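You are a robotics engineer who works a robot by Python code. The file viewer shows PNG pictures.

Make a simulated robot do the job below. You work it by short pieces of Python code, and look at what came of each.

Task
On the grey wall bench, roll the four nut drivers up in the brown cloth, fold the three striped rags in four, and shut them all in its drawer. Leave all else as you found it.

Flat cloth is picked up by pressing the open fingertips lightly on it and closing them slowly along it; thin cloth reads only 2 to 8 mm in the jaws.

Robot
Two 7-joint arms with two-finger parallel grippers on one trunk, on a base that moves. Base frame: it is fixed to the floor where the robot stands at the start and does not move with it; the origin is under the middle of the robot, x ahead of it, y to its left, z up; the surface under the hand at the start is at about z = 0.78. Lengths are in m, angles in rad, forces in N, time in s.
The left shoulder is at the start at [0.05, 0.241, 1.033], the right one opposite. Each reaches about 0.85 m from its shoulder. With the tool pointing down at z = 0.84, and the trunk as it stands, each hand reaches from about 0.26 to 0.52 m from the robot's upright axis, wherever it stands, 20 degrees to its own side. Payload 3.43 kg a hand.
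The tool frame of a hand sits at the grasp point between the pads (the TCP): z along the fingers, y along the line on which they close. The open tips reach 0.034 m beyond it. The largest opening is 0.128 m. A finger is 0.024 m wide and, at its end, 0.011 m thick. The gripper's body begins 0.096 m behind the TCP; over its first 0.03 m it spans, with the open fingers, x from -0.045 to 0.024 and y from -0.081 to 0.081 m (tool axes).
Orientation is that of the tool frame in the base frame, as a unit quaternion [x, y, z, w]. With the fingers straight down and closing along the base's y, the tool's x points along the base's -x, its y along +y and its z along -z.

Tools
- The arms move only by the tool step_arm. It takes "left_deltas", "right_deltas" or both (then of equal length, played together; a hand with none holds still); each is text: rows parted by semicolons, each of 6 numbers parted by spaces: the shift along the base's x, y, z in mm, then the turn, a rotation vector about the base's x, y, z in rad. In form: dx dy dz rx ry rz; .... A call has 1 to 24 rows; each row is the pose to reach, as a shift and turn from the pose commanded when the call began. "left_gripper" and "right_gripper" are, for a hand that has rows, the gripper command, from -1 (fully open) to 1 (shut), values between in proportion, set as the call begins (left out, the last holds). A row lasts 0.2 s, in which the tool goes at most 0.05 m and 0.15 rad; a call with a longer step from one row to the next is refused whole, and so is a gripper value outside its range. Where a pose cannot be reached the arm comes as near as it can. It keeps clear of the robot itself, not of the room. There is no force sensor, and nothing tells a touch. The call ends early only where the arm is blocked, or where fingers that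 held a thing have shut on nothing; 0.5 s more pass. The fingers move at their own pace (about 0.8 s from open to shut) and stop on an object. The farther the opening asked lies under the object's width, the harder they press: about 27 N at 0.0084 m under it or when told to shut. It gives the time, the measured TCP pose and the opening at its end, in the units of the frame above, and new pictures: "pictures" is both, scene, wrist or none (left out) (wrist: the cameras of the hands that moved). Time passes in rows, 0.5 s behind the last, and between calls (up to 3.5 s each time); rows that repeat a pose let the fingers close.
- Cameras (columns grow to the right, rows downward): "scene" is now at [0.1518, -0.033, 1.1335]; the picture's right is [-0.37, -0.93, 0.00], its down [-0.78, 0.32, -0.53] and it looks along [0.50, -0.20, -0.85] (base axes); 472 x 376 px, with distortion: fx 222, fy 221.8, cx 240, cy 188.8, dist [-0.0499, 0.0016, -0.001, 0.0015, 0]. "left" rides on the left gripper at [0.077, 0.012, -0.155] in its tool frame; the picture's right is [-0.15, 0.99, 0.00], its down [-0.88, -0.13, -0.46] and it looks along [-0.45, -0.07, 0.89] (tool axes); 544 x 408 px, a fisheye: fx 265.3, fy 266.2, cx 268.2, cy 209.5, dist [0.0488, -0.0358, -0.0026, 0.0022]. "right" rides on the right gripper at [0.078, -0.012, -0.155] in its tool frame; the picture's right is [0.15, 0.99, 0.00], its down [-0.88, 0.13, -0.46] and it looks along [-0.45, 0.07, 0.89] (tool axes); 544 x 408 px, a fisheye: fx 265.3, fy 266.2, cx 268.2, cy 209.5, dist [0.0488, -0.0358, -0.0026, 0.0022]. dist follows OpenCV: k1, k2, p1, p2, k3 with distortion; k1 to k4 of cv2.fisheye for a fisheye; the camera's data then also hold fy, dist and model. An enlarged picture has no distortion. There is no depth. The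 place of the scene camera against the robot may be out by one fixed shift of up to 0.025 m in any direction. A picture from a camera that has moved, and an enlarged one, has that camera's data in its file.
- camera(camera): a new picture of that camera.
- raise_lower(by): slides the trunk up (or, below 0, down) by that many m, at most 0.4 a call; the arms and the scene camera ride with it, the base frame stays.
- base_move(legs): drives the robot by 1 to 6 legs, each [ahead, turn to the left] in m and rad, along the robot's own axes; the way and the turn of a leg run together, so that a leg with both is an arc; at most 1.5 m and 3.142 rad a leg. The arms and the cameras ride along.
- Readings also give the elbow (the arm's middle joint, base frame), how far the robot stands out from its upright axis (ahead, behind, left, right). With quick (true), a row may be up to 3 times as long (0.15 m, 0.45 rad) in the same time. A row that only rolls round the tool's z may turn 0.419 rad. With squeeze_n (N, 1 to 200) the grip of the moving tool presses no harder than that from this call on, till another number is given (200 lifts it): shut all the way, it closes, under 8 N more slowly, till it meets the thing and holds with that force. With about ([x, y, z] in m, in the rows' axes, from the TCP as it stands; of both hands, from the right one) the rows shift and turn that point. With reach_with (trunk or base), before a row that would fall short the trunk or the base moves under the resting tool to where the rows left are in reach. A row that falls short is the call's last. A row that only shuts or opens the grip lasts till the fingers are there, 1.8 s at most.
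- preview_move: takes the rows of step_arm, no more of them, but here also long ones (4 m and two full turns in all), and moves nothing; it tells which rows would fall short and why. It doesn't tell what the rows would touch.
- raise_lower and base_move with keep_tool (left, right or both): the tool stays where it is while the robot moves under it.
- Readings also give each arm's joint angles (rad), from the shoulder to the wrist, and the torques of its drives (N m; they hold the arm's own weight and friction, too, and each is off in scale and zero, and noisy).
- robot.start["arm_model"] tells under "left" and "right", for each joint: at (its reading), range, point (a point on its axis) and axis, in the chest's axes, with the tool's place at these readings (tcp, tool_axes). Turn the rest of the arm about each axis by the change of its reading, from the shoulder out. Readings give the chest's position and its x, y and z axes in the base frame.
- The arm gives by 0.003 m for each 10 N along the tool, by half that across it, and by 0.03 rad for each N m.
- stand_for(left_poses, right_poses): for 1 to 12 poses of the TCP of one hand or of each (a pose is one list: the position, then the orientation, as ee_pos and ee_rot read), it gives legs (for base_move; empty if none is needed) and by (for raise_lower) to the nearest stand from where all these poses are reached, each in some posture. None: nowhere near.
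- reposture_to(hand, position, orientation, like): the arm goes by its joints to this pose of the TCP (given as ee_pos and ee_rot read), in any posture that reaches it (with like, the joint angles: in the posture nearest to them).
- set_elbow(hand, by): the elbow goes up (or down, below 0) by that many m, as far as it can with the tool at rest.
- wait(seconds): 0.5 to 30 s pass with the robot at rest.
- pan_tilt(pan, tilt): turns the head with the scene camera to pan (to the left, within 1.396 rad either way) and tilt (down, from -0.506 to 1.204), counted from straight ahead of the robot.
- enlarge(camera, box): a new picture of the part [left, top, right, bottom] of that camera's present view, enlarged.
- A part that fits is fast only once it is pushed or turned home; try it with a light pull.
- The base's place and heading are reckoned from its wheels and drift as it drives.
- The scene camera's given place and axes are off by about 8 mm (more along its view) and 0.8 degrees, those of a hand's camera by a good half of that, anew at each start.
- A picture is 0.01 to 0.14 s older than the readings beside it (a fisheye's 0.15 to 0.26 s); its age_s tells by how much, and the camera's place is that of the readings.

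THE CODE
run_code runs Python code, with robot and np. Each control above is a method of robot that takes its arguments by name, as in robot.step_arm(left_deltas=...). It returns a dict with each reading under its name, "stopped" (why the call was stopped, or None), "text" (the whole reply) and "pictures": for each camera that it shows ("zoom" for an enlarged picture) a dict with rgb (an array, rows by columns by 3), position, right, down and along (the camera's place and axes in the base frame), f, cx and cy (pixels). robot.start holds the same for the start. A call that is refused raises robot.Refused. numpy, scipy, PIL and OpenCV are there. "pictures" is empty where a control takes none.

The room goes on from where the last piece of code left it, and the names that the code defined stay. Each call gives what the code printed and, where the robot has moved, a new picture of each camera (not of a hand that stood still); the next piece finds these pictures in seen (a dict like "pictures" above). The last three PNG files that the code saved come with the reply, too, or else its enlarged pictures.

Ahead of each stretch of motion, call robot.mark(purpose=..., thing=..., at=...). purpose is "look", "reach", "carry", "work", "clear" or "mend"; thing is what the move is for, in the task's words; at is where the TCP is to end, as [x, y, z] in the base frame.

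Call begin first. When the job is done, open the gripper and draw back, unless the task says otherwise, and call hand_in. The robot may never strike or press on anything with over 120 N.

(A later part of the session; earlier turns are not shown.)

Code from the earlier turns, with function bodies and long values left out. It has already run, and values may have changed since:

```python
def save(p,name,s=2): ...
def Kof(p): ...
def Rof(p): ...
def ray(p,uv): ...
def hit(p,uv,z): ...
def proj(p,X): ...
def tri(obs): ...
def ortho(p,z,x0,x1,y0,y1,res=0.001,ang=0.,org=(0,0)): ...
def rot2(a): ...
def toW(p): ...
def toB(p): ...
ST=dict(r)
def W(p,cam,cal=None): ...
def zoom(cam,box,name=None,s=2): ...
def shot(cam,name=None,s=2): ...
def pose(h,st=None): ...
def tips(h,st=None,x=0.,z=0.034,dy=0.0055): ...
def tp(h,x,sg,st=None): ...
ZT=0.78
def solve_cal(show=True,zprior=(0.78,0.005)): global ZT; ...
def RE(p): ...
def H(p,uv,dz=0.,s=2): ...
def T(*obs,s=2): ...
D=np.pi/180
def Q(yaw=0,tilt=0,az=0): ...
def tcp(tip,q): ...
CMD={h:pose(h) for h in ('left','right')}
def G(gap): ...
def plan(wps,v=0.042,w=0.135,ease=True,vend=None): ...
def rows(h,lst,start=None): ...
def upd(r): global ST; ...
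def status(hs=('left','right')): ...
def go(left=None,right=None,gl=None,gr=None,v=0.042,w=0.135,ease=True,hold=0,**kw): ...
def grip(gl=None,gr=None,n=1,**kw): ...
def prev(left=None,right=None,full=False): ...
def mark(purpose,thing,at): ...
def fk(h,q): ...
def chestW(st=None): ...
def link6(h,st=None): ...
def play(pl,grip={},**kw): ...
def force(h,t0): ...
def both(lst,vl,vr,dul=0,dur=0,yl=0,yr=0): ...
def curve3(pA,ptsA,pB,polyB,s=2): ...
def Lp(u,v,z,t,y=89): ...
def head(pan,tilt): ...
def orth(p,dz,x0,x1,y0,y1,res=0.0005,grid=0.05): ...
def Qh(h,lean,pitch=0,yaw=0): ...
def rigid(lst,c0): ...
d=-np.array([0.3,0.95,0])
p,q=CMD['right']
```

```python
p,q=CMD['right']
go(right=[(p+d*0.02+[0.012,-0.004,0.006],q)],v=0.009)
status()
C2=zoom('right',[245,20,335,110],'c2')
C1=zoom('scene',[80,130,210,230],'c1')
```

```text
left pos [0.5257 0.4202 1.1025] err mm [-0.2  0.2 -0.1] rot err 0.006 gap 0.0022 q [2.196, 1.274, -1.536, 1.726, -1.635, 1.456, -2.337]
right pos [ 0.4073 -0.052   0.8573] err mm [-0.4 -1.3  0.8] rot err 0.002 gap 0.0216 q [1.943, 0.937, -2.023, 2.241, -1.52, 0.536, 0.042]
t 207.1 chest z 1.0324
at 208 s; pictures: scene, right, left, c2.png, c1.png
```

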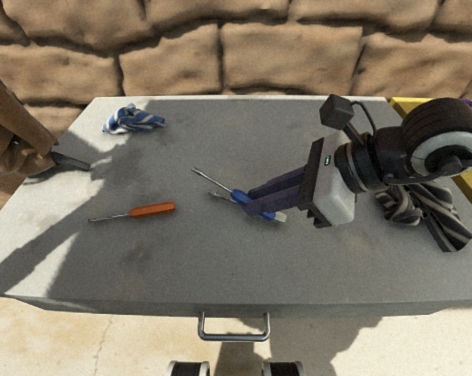

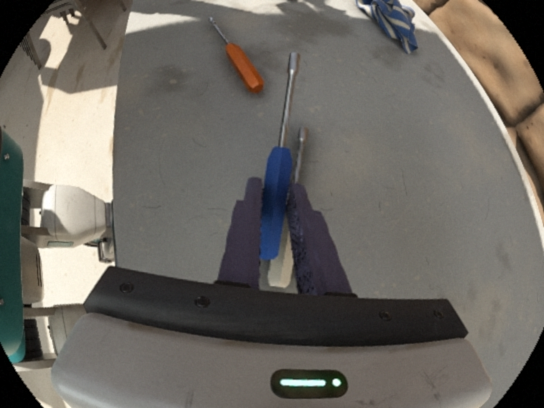

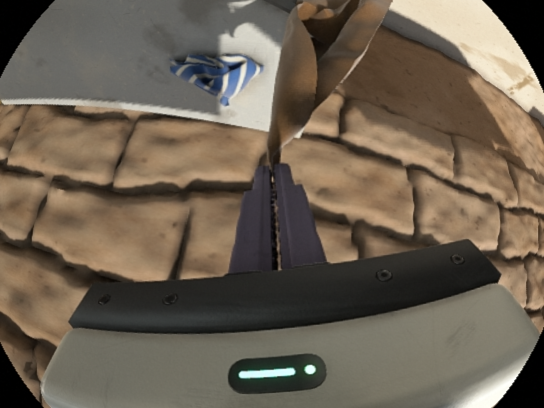

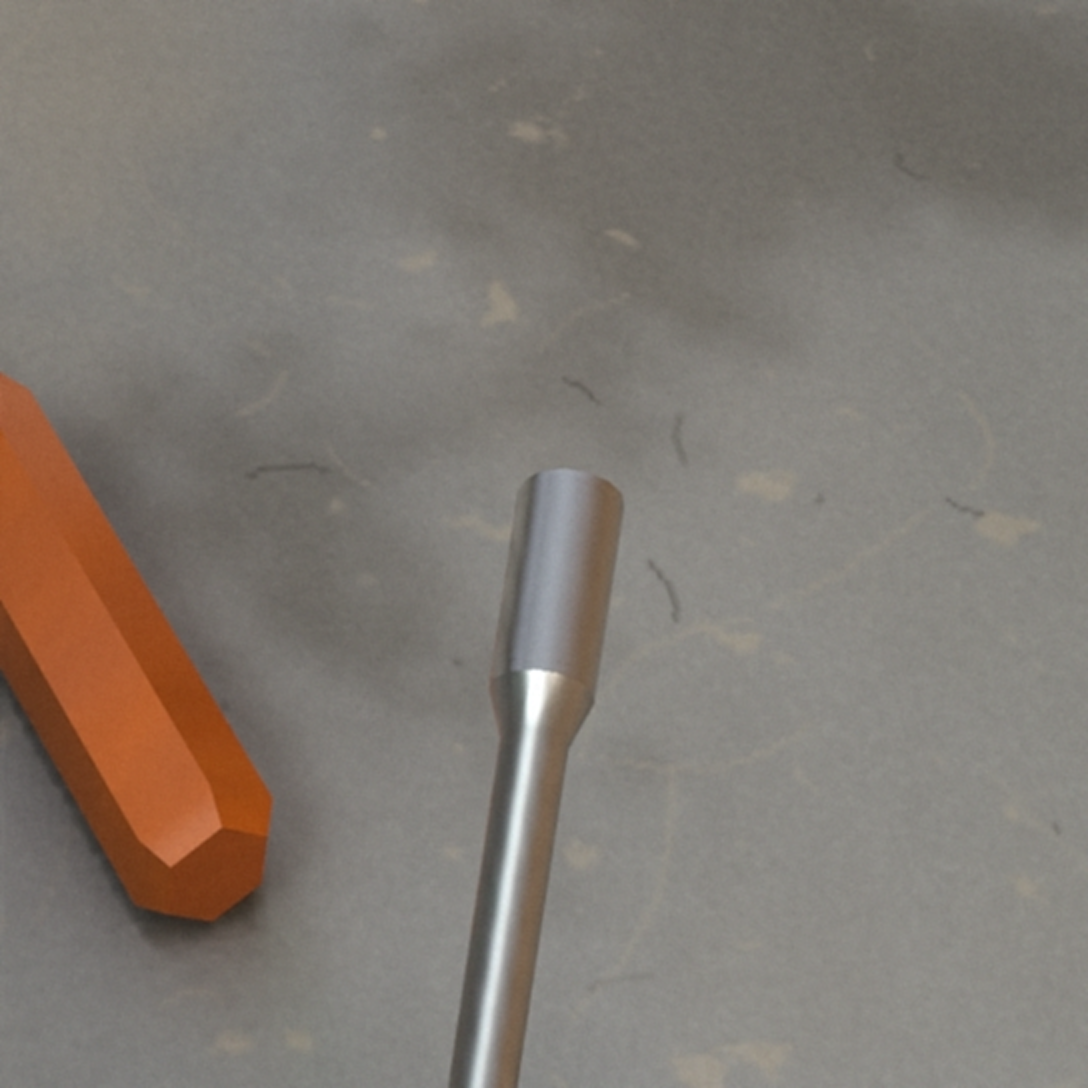

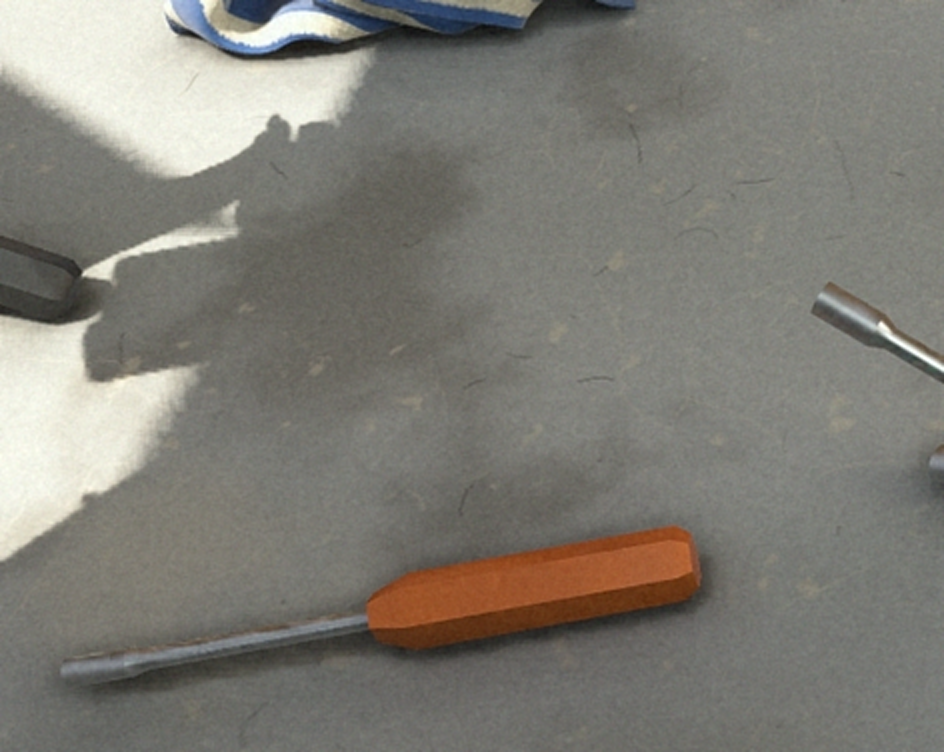

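```python
tipb=T((C2,(568,478)),(C1,(822,297)));print(tipb)
p,q=CMD['right'];gp=p+q.apply([0,0,0.034])+[0,0,0.002];ax=tipb[0]-gp;print(np.linalg.norm(ax));ax/=np.linalg.norm(ax);el=np.degrees(np.arcsin(ax[2]));print(ax,el)
qp=Q(-180,45-el,0); pp=tcp([0.475,-0.235,ZT+0.012],qp)
mark('mend','lay the blue nut driver aside',pp)
go(right=[(p+[0.01,-0.05,0.03],q),(pp+[0,0,0.04],qp),(pp,qp)],v=[0.04,0.04,0.015])
status(['right'])
C1=zoom('scene',[190,150,400,270],'c1')
```

```text
(array([0.4524, 0.0696, 0.8842]), [0.0010929818906822624, 0.0010929818906822068])
0.11553392557759055
[0.3163 0.8452 0.4307] 25.512668746144413
right pos [ 0.4629 -0.2359  0.823 ] err mm [-0.8 -0.9  0.4] rot err 0.003 gap 0.0216 q [2.124, 0.93, -2.182, 2.117, -1.695, 1.131, 1.173]
t 211.7 chest z 1.0326
at 212 s; pictures: scene, right, c1.png
```

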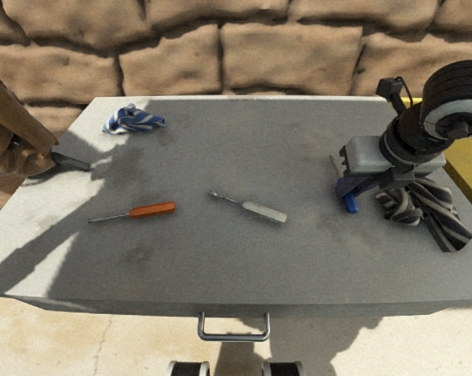

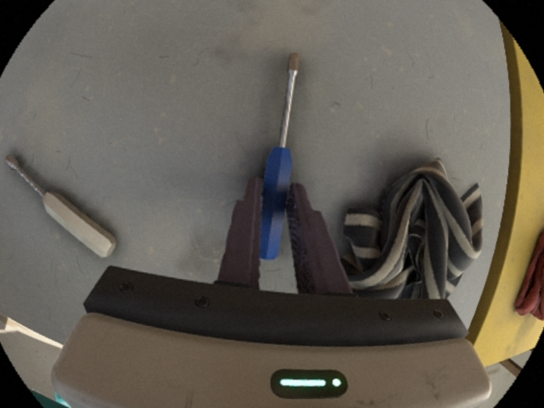

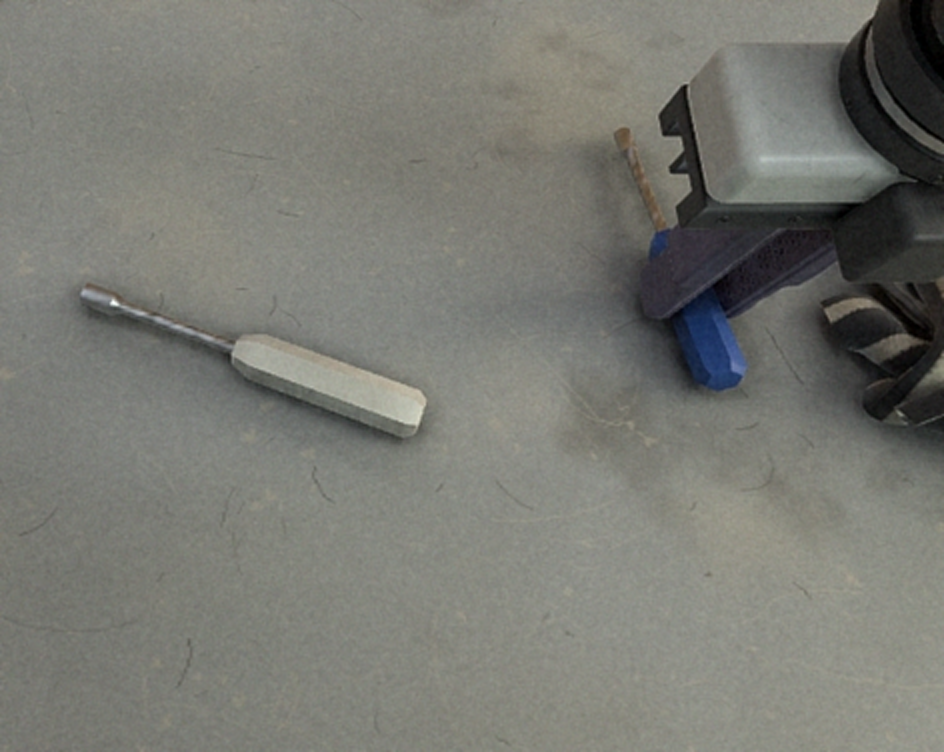

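```python
w=H(C1,[(420,414),(236,349)],0.0105);print(w)
ax=w[1]-w[0];ax/=np.linalg.norm(ax);az=np.degrees(np.arctan2(ax[1],ax[0]))
grip(gr=0.04)
qw=Q(-180+az); g=tcp(np.r_[(w[0]+ax*0.013)[:2],ZT+0.004],qw)
mark('mend','lay the white nut driver aside',g)
go(right=[(pp+[-0.01,0,0.045],qp),(g+[0,-0.005,0.05],qw),(g,qw)],v=[0.035,0.045,0.022])
grip(gr=0);status(['right'])
assert 0.015<ST['right_finger_gap']<0.03
qp=Q(-90); pp=tcp([0.335,-0.335,ZT+0.0045],qp)
Ls=[Lp(0.55,0.40,0.36,50,20),Lp(0.55,0.36,0.43,55,20),Lp(0.55,0.30,0.445,55,20)]
go(right=[(g+[0,-0.005,0.04],qw),(pp+[0,0.01,0.04],qp),(pp,qp)],left=Ls,v=[0.03,0.04,0.022])
grip(gr=0.045)
status()
C1=zoom('scene',[0,20,240,220],'c1')
```

```text
[[ 0.4087 -0.0985  0.7891]
 [ 0.4443 -0.0186  0.7891]]
right pos [ 0.4126 -0.087   0.8179] err mm [-1.4 -0.4  1.3] rot err 0.005 gap 0.0216 q [1.976, 0.454, -1.977, 1.871, -1.276, 1.269, 0.148]
t 218.1 chest z 1.033
left pos [0.5221 0.3001 1.243 ] err mm [-0.1  0.1 -0.1] rot err 0.005 gap 0.0022 q [2.398, 0.923, -1.482, 1.625, -1.646, 1.559, -2.094]
right pos [ 0.334  -0.3355  0.8178] err mm [-1.  -0.5  0.7] rot err 0.003 gap 0.0454 q [2.089, 1.401, -2.047, 2.246, -1.484, 1.548, -0.744]
t 221.9 chest z 1.0326
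at 222 s; pictures: scene, right, left, c1.png
```

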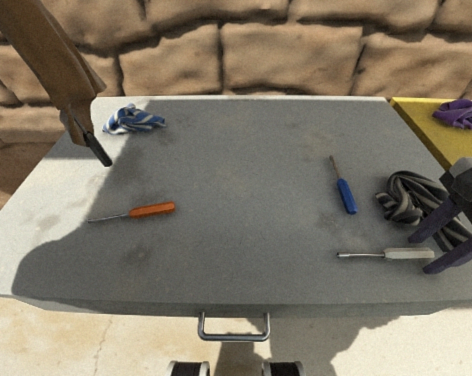

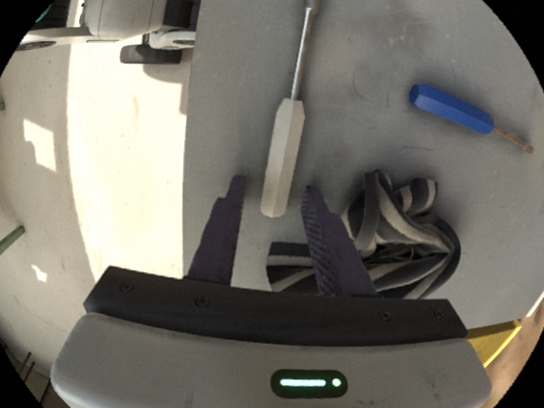

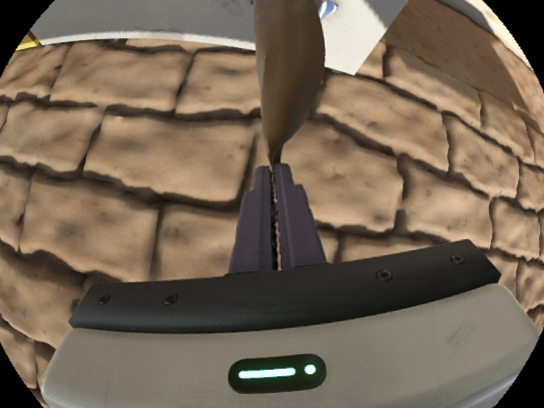

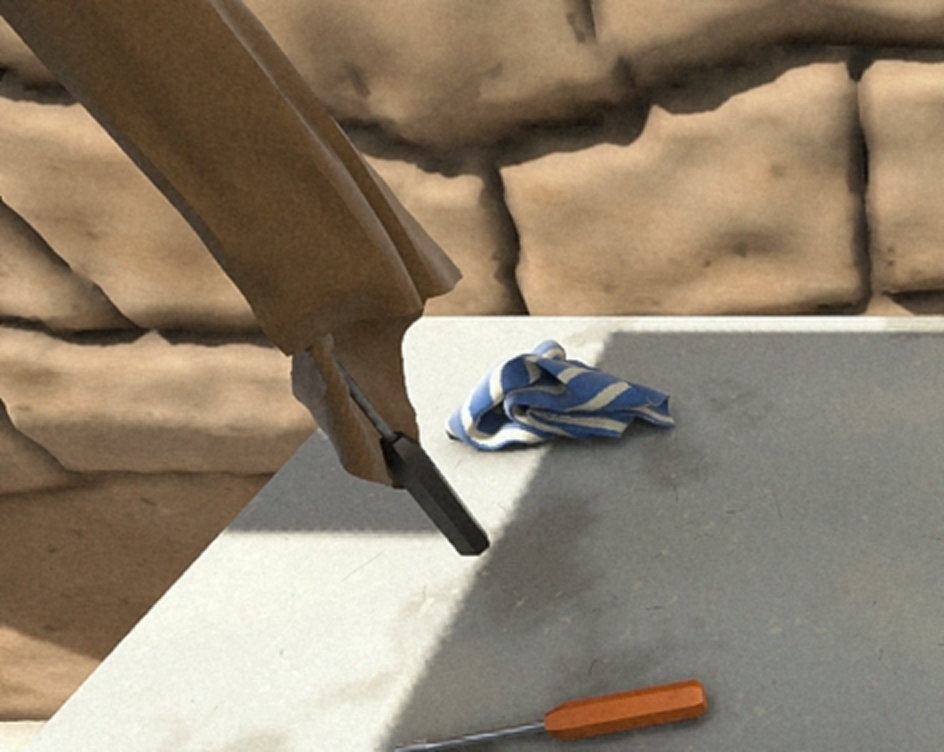

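```python
print(H(C1,(478,548),0.0),H(C1,(478,548),0.02))
qb=Q(-90,45,90); pre=tcp([0.50,-0.12,ZT+0.085],qb)
Ls=[Lp(0.53,0.22,0.465,55,20),Lp(0.50,0.0,0.465,55,20),Lp(0.50,-0.01,0.42,55,20),Lp(0.50,0.08,0.37,55,20),Lp(0.50,0.19,0.30,50,20)]
p,q=CMD['right']
Rs=[(p+[0,0,0.05],q),(tcp([0.42,-0.27,ZT+0.09],Q(-90,25,90)),Q(-90,25,90)),(pre+[-0.01,-0.06,0],qb),(pre+[0,-0.02,0],qb),(pre,qb)]
mark('mend','black nut driver caught in the cloth',pre)
go(left=Ls,right=Rs,v=[0.025,0.03,0.015,0.02,0.025],gr=0.04)
status()
C1=zoom('scene',[110,70,300,220],'c1')
C2=zoom('right',[150,0,420,240],'c2')
```

```text
[[0.5834 0.3147 0.7786]] [[0.5614 0.2969 0.7986]]
left pos [0.4737 0.1897 1.1003] err mm [-0.3 -0.3 -0.1] rot err 0.005 gap 0.0022 q [2.313, 0.874, -1.581, 2.129, -1.703, 1.522, -1.532]
right pos [ 0.4993 -0.1449  0.8883] err mm [-0.7 -0.9  0.7] rot err 0.006 gap 0.0396 q [1.854, 0.916, -1.899, 1.59, -0.693, 1.058, -1.166]
t 229.5 chest z 1.0327
at 230 s; pictures: scene, right, left, c1.png, c2.png
```

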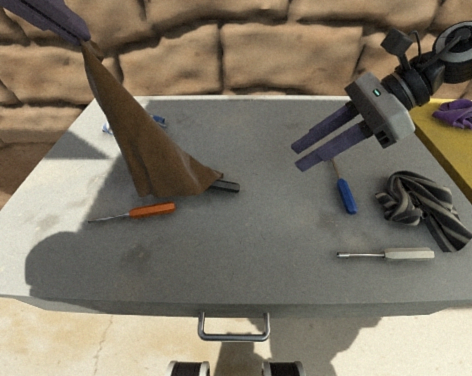

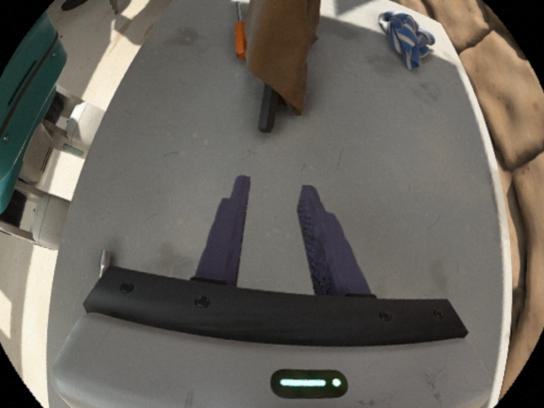

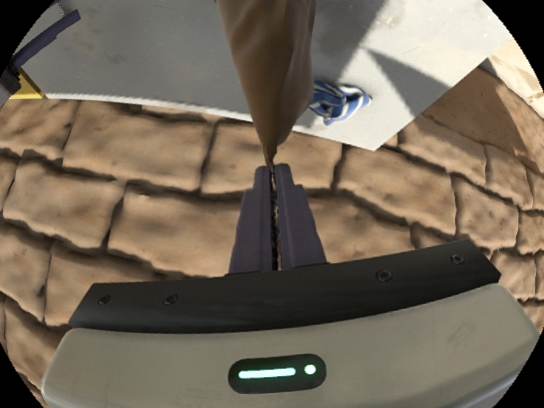

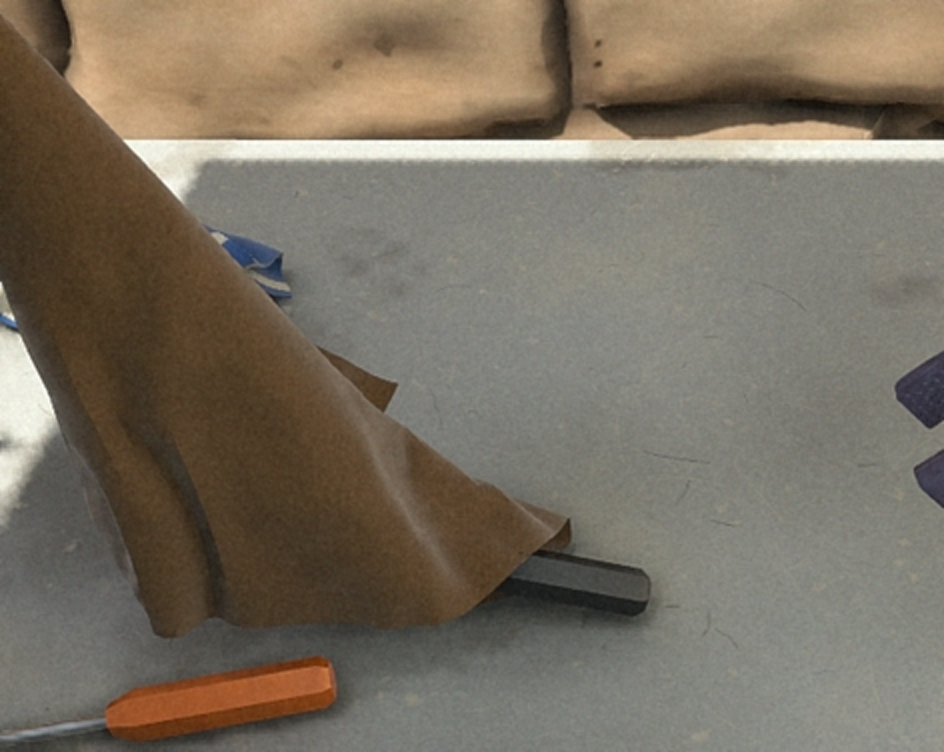

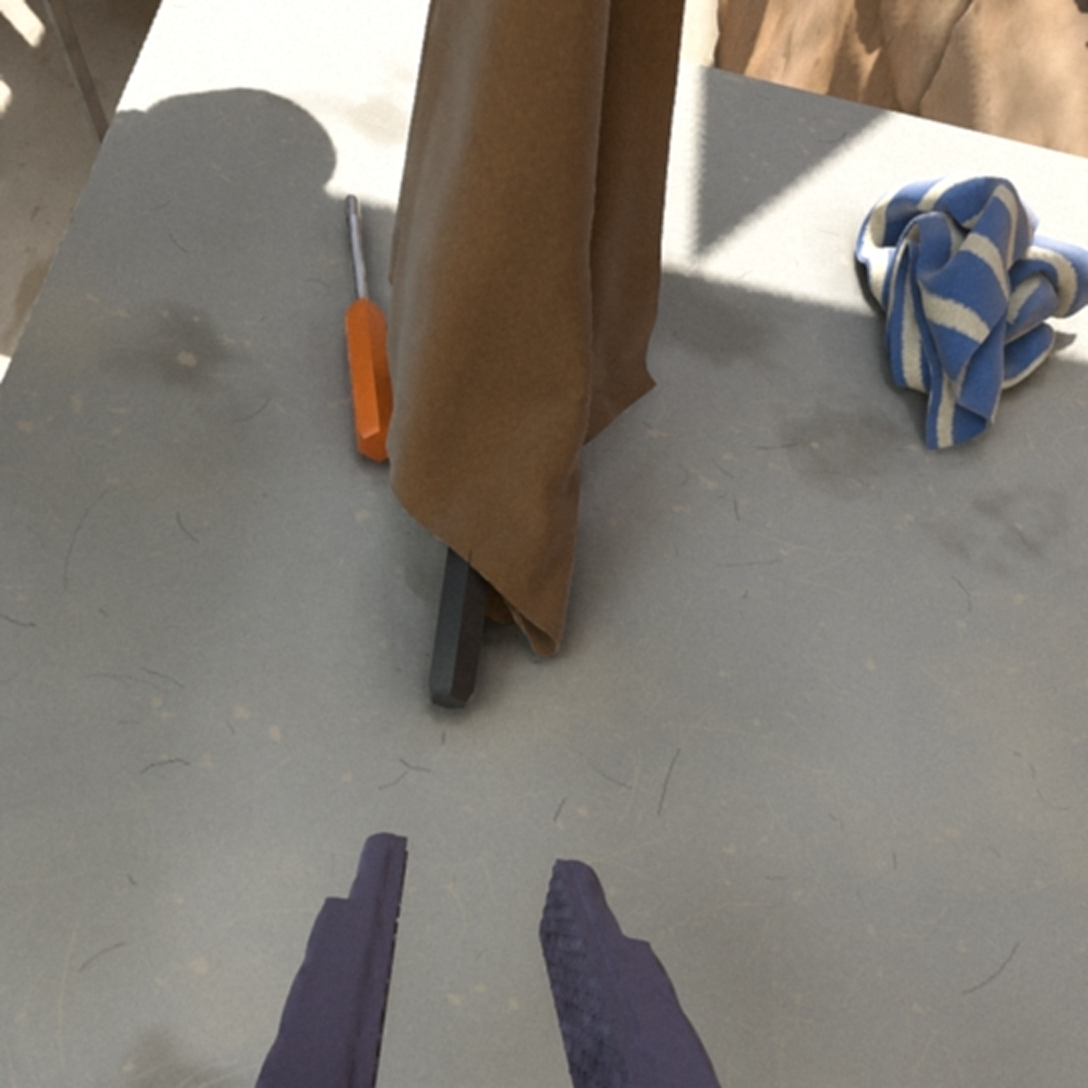

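```python
bb=T((C1,(645,592)),(C2,(452,695)));bn=T((C1,(520,572)),(C2,(464,565)));print(bb,bn)
bb=bb[0];bn=bn[0];ax=(bn-bb)/np.linalg.norm(bn-bb);az=np.degrees(np.arctan2(ax[1],ax[0]));el=np.degrees(np.arcsin(ax[2]));print(az,el)
gp=bb+ax*0.033;gp[2]=max(gp[2]-0.002,ZT+0.012);print(gp)
qb=Q(-180+az,45,az); g=tcp(gp,qb)
go(right=[(g+[0,-0.025,0.03],qb),(g,qb)],v=[0.035,0.015])
grip(gr=0);status(['right'])
assert 0.015<ST['right_finger_gap']<0.03
qb=Q(-90,45,90)
go(right=[(g+[0,-0.02,0.03],qb),(tcp([0.50,-0.10,ZT+0.06],qb),qb)],left=[Lp(0.50,0.21,0.28,50,20),Lp(0.50,0.26,0.20,45,20)],v=0.022)
status()
C1=zoom('scene',[60,90,320,240],'c1')
C2=zoom('right',[225,10,355,130],'c2')
```

```text
(array([ 0.4897, -0.0086,  0.79  ]), [0.0013868429839057823, 0.0013868429839057643]) (array([0.4876, 0.045 , 0.8054]), [0.0008895519511161231, 0.0008895519511160718])
92.27176607700184 16.056168930268854
[0.4884 0.0231 0.7971]
right pos [ 0.4888 -0.0012  0.8221] err mm [-0.6 -0.3  0.9] rot err 0.004 gap 0.022 q [1.735, 0.586, -1.941, 1.602, -0.759, 0.738, -1.019]
t 235.2 chest z 1.0332
left pos [0.4755 0.2596 1.0024] err mm [-0.5 -0.4 -0.2] rot err 0.008 gap 0.0022 q [2.14, 1.164, -1.663, 2.276, -1.829, 1.401, -1.653]
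right pos [ 0.4992 -0.1244  0.8641] err mm [-0.8 -0.3  1.5] rot err 0.006 gap 0.0216 q [1.81, 0.874, -1.911, 1.602, -0.703, 0.986, -1.162]
t 237.3 chest z 1.0317
at 238 s; pictures: scene, right, left, c1.png, c2.png
```

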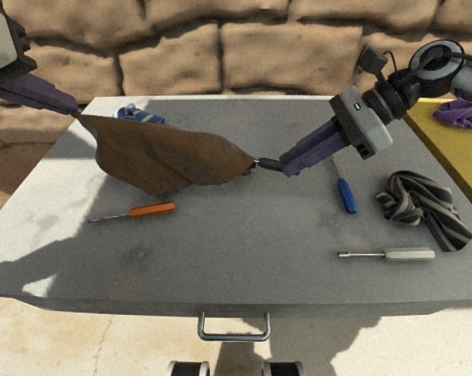

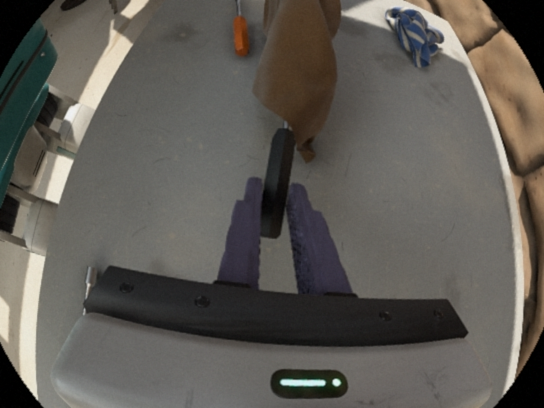

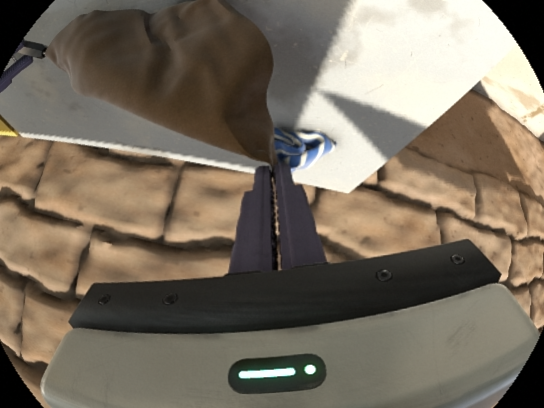

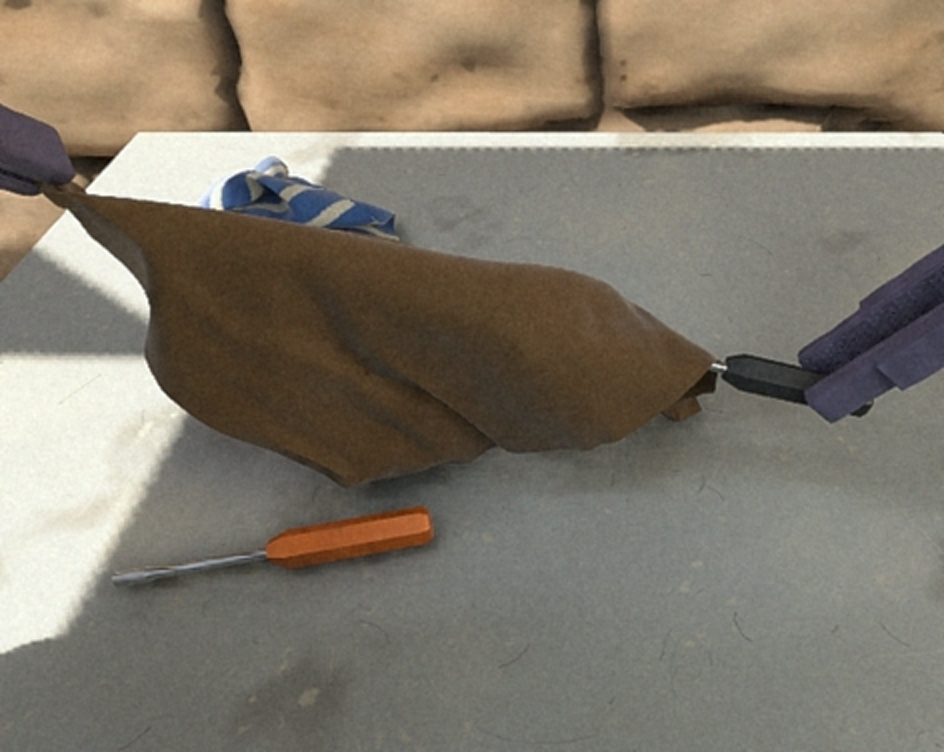

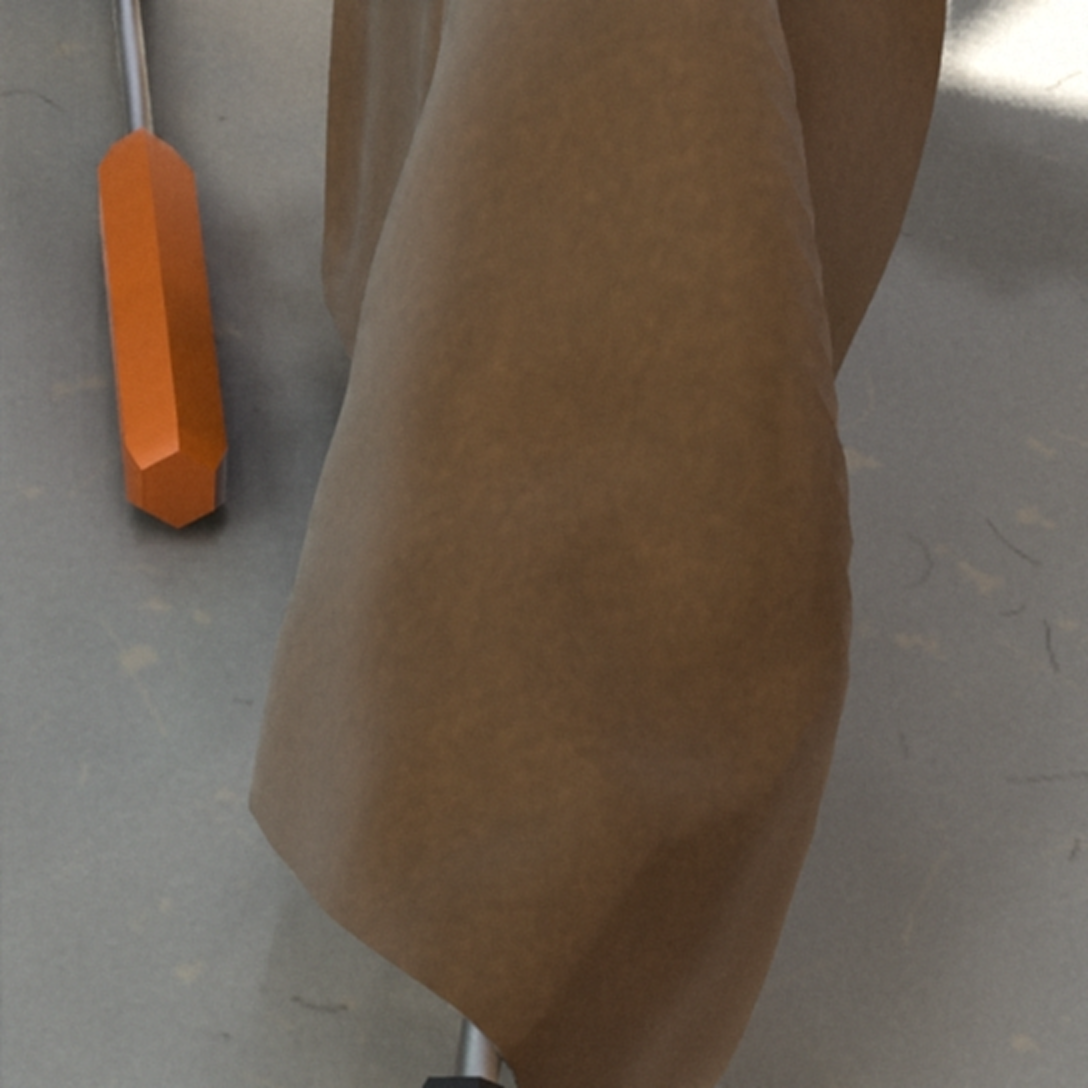

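```python
p,q=CMD['right']
go(right=[(p+[0,-0.05,-0.004],q)],v=0.012)
status()
C1=zoom('scene',[60,90,350,240],'c1')
C2=zoom('right',[225,10,355,130],'c2')
```

```text
left pos [0.4756 0.2573 1.0013] err mm [-0.4 -2.7 -1.3] rot err 0.014 gap 0.0022 q [2.136, 1.166, -1.663, 2.276, -1.827, 1.391, -1.653]
right pos [ 0.4988 -0.1716  0.8611] err mm [-1.2  2.5  2.5] rot err 0.010 gap 0.0216 q [1.805, 0.967, -1.92, 1.571, -0.679, 1.059, -1.265]
t 243.5 chest z 1.0323
at 244 s; pictures: scene, right, c1.png, c2.png
```

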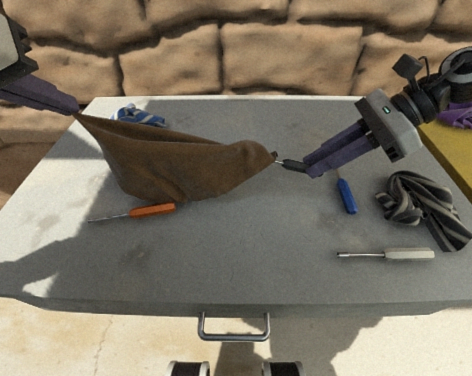

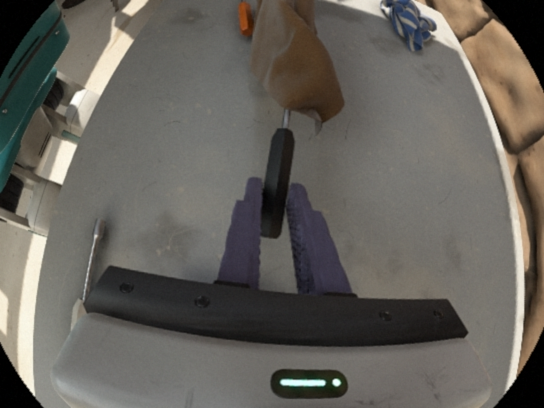

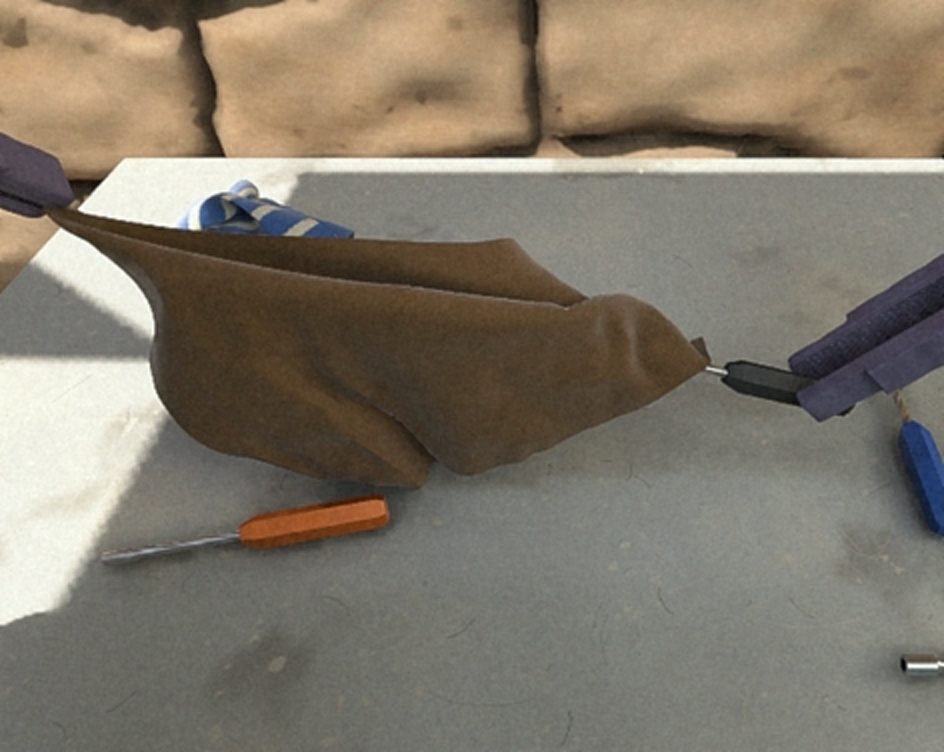

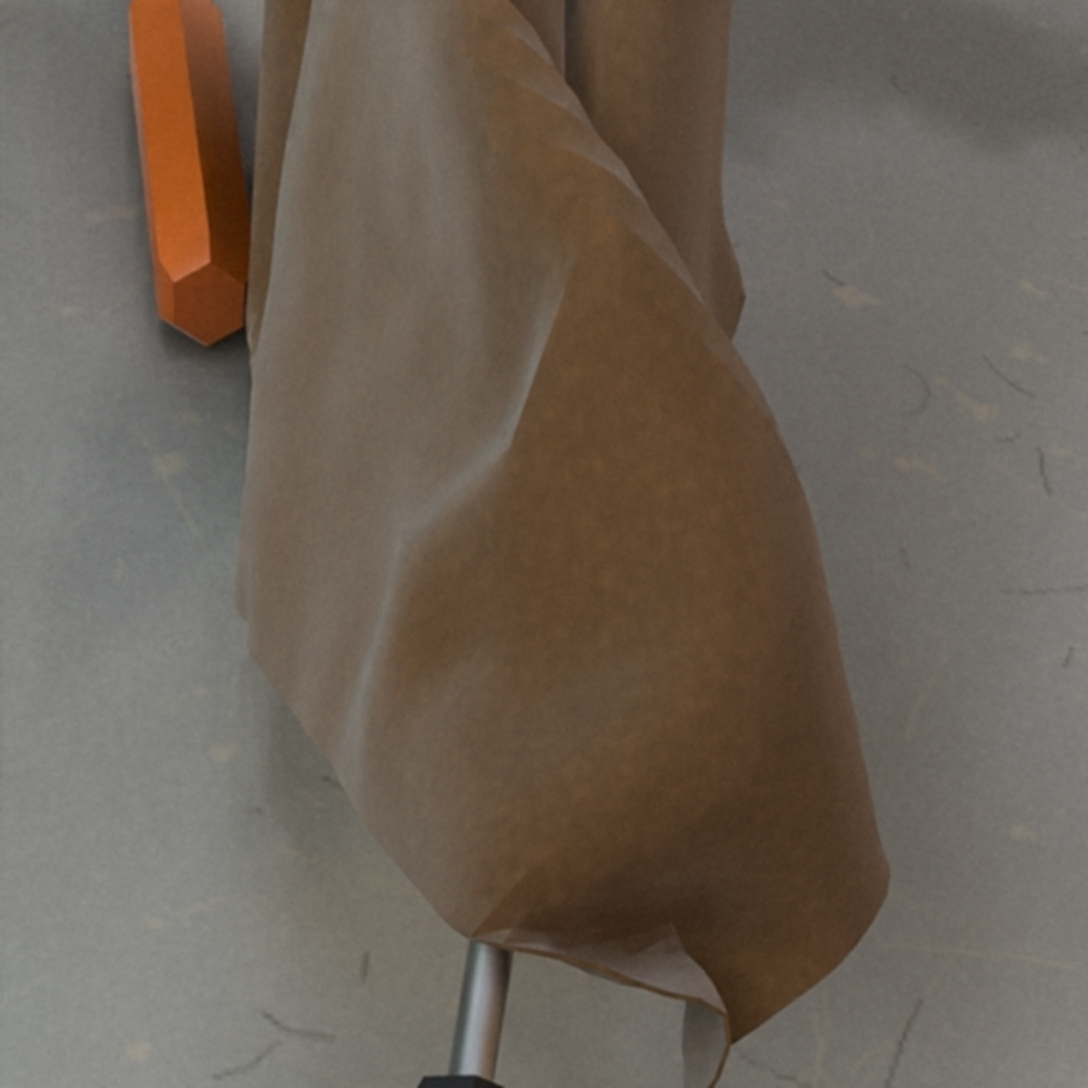

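```python
for i in range(4):
    p,q=CMD['right']
    go(right=[(p+[0,-0.022,-0.002],q)],v=0.011)
    e=np.linalg.norm(pose('left')[0]-CMD['left'][0]);print(i,e,pose('right')[0]-CMD['right'][0],ST['left_finger_gap'])
    if e<0.0015 or e>0.006: break
C1=zoom('scene',[60,90,380,260],'c1')
C2=zoom('right',[225,10,355,130],'c2')
```

```text
0 0.0046062253241998105 [-0.0014  0.0041  0.0029] 0.0022
1 0.008234824515784214 [-0.0012  0.0084  0.0046] 0.0022
at 251 s; pictures: scene, right, left, c1.png, c2.png
```

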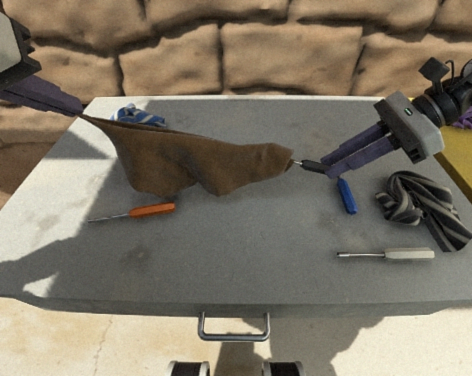

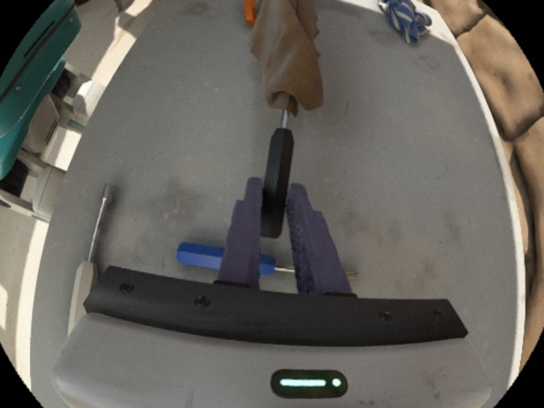

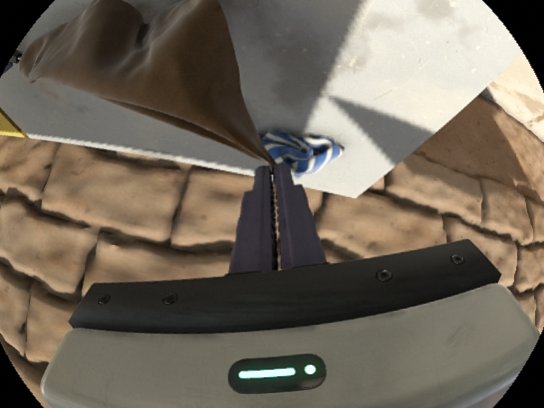

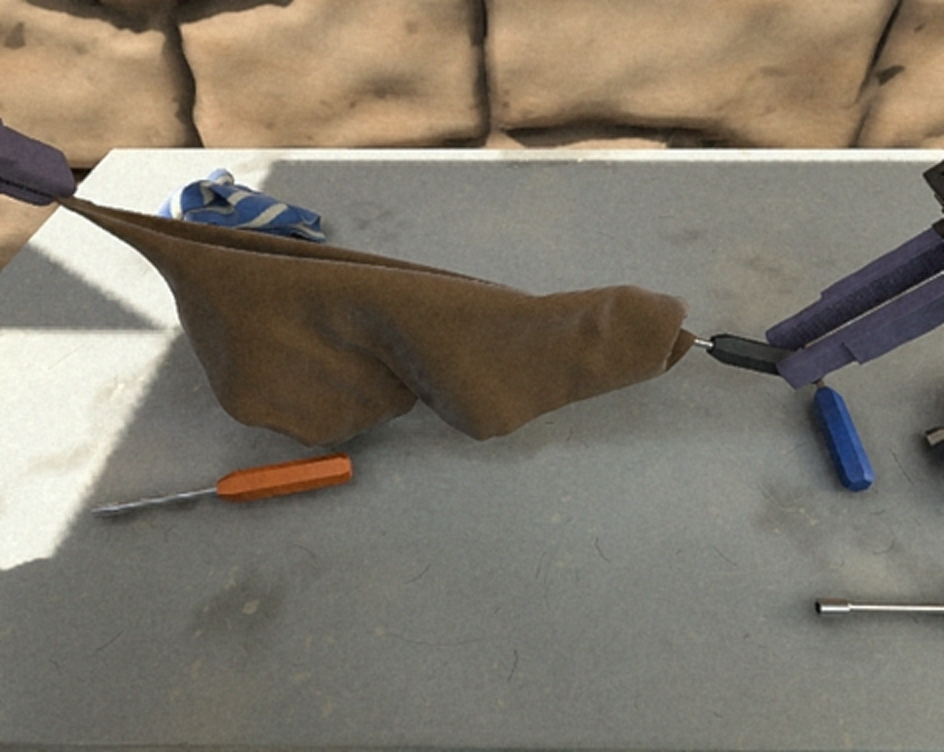

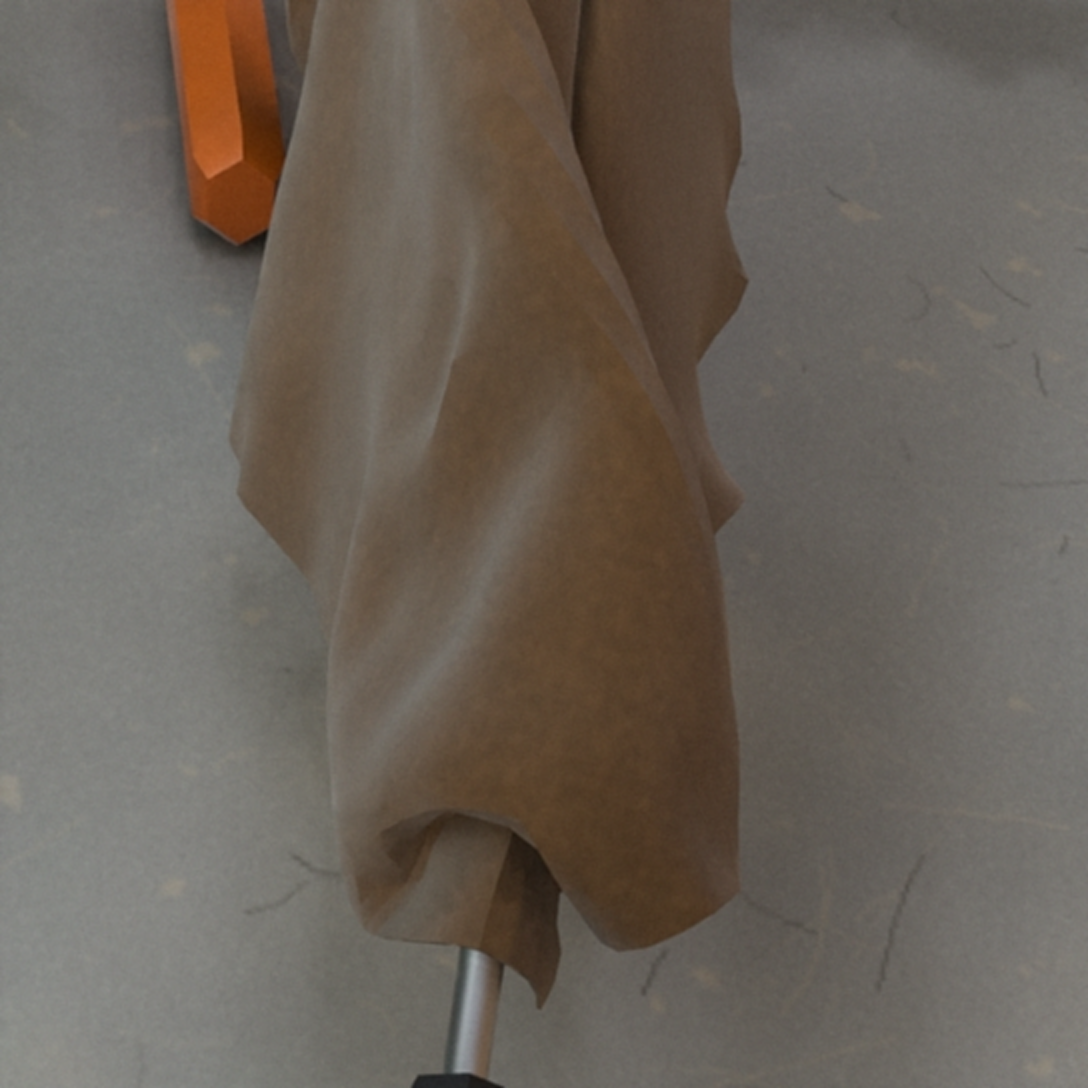

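```python
p,q=CMD['right']; axl=q.inv().apply([0,np.cos(16*D),np.sin(16*D)]); hookl=np.array([0,0,0.034])+axl*0.118
def hk(pt,az):
    q=Q(-180+az,45,az); return (np.array(pt)-q.apply(hookl),q)
h0=p+q.apply(hookl);print(h0)
go(right=[hk(h0+[0.005,0.07,0.01],88),hk((0.58,0.0,h0[2]+0.02),45)],left=[Lp(0.50,0.26,0.19,45,20),Lp(0.50,0.27,0.16,45,20)],v=0.02)
status()
C1=zoom('scene',[150,100,330,220],'c1')
C2=zoom('right',[225,10,355,130],'c2')
```

```text
[ 0.5    -0.0806  0.8631]
left pos [0.4759 0.2705 0.9627] err mm [-0.   0.5  0.1] rot err 0.006 gap 0.0018 q [2.059, 1.225, -1.714, 2.33, -1.944, 1.34, -1.634]
right pos [ 0.4814 -0.098   0.8758] err mm [-1.4 -0.8  1.2] rot err 0.004 gap 0.0216 q [2.183, 0.871, -2.243, 2.19, -1.871, 0.52, 0.721]
t 257.5 chest z 1.0321
at 258 s; pictures: scene, right, left, c1.png, c2.png
```

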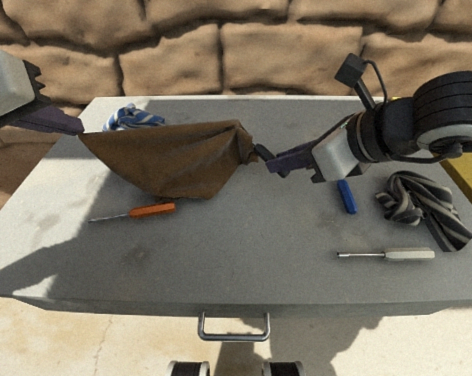

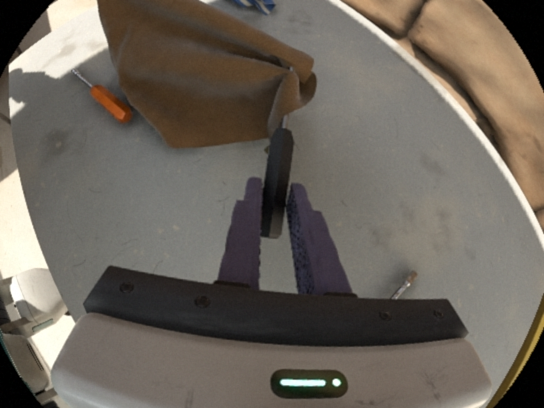

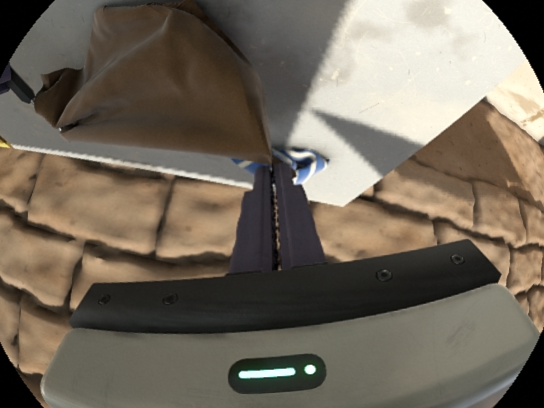

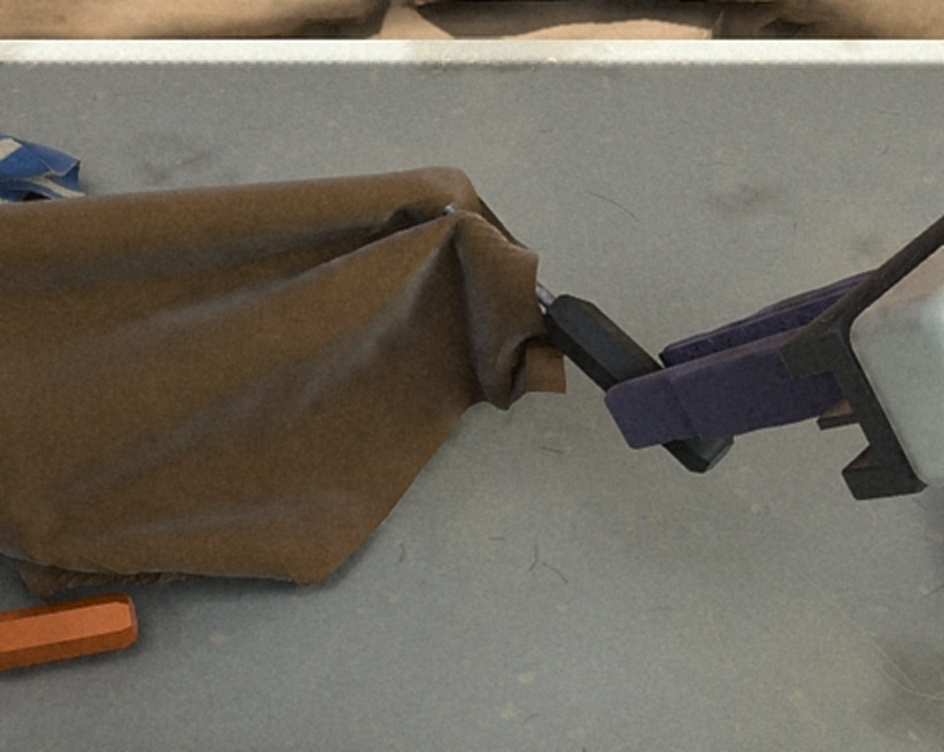

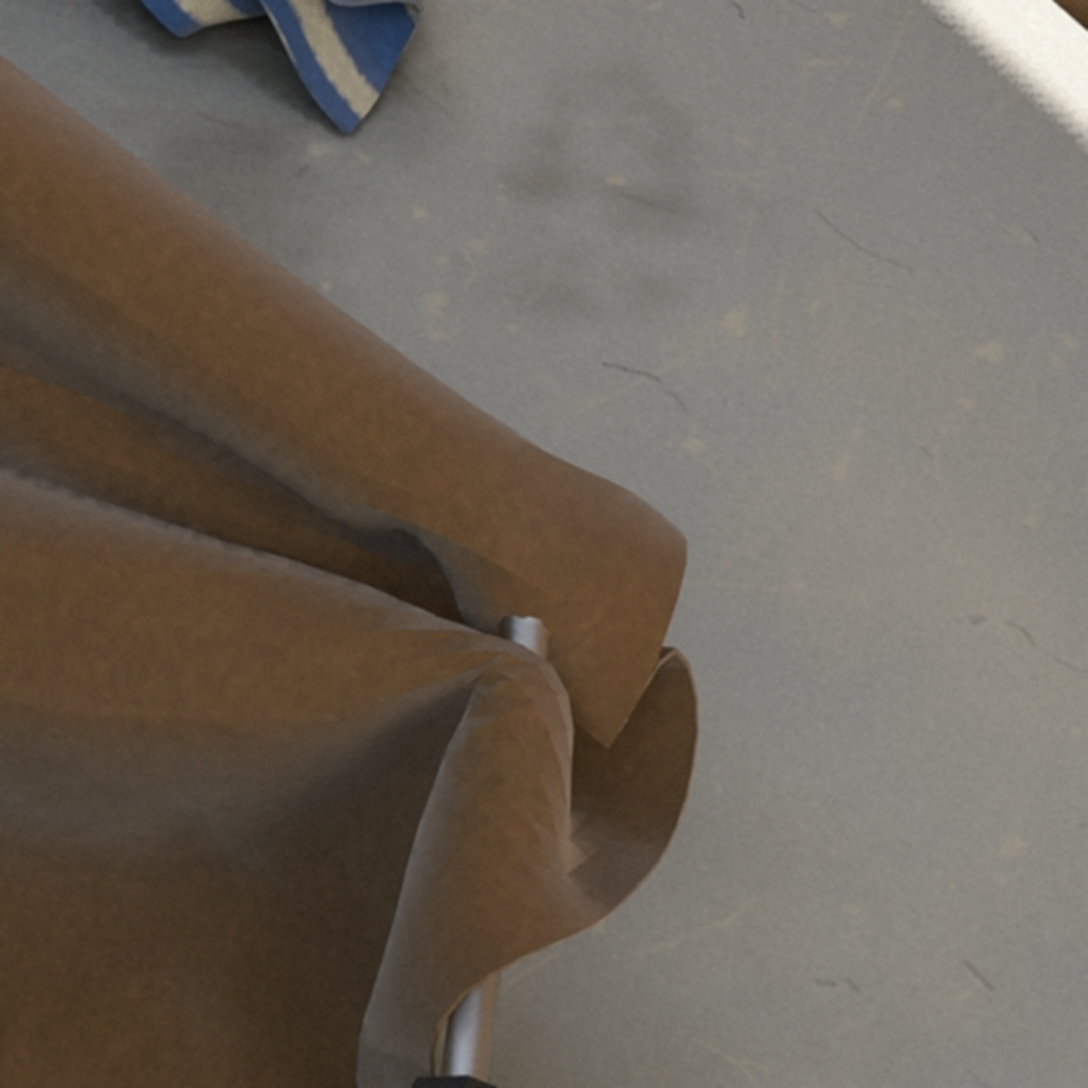

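```python
for i in range(5):
    p,q=CMD['right']
    go(right=[(p+[0.004,-0.022 if i else -0.04,-0.002],q)],v=0.012)
    e=np.linalg.norm(pose('left')[0]-CMD['left'][0]);print(i,round(e,4),pose('right')[0]-CMD['right'][0],ST['left_finger_gap'],ST['right_finger_gap'])
    if (e<0.0012 and i>1) or e>0.0045: break
C1=zoom('scene',[150,100,380,240],'c1')
C2=zoom('right',[225,10,355,130],'c2')
```

```text
0 0.0007 [-0.0015  0.0007  0.0007] 0.0018 0.0216
1 0.0006 [-0.0006 -0.0009  0.0014] 0.0018 0.022
2 0.001 [-0.001  -0.0002  0.0013] 0.0018 0.022
at 262 s; pictures: scene, right, c1.png, c2.png
```

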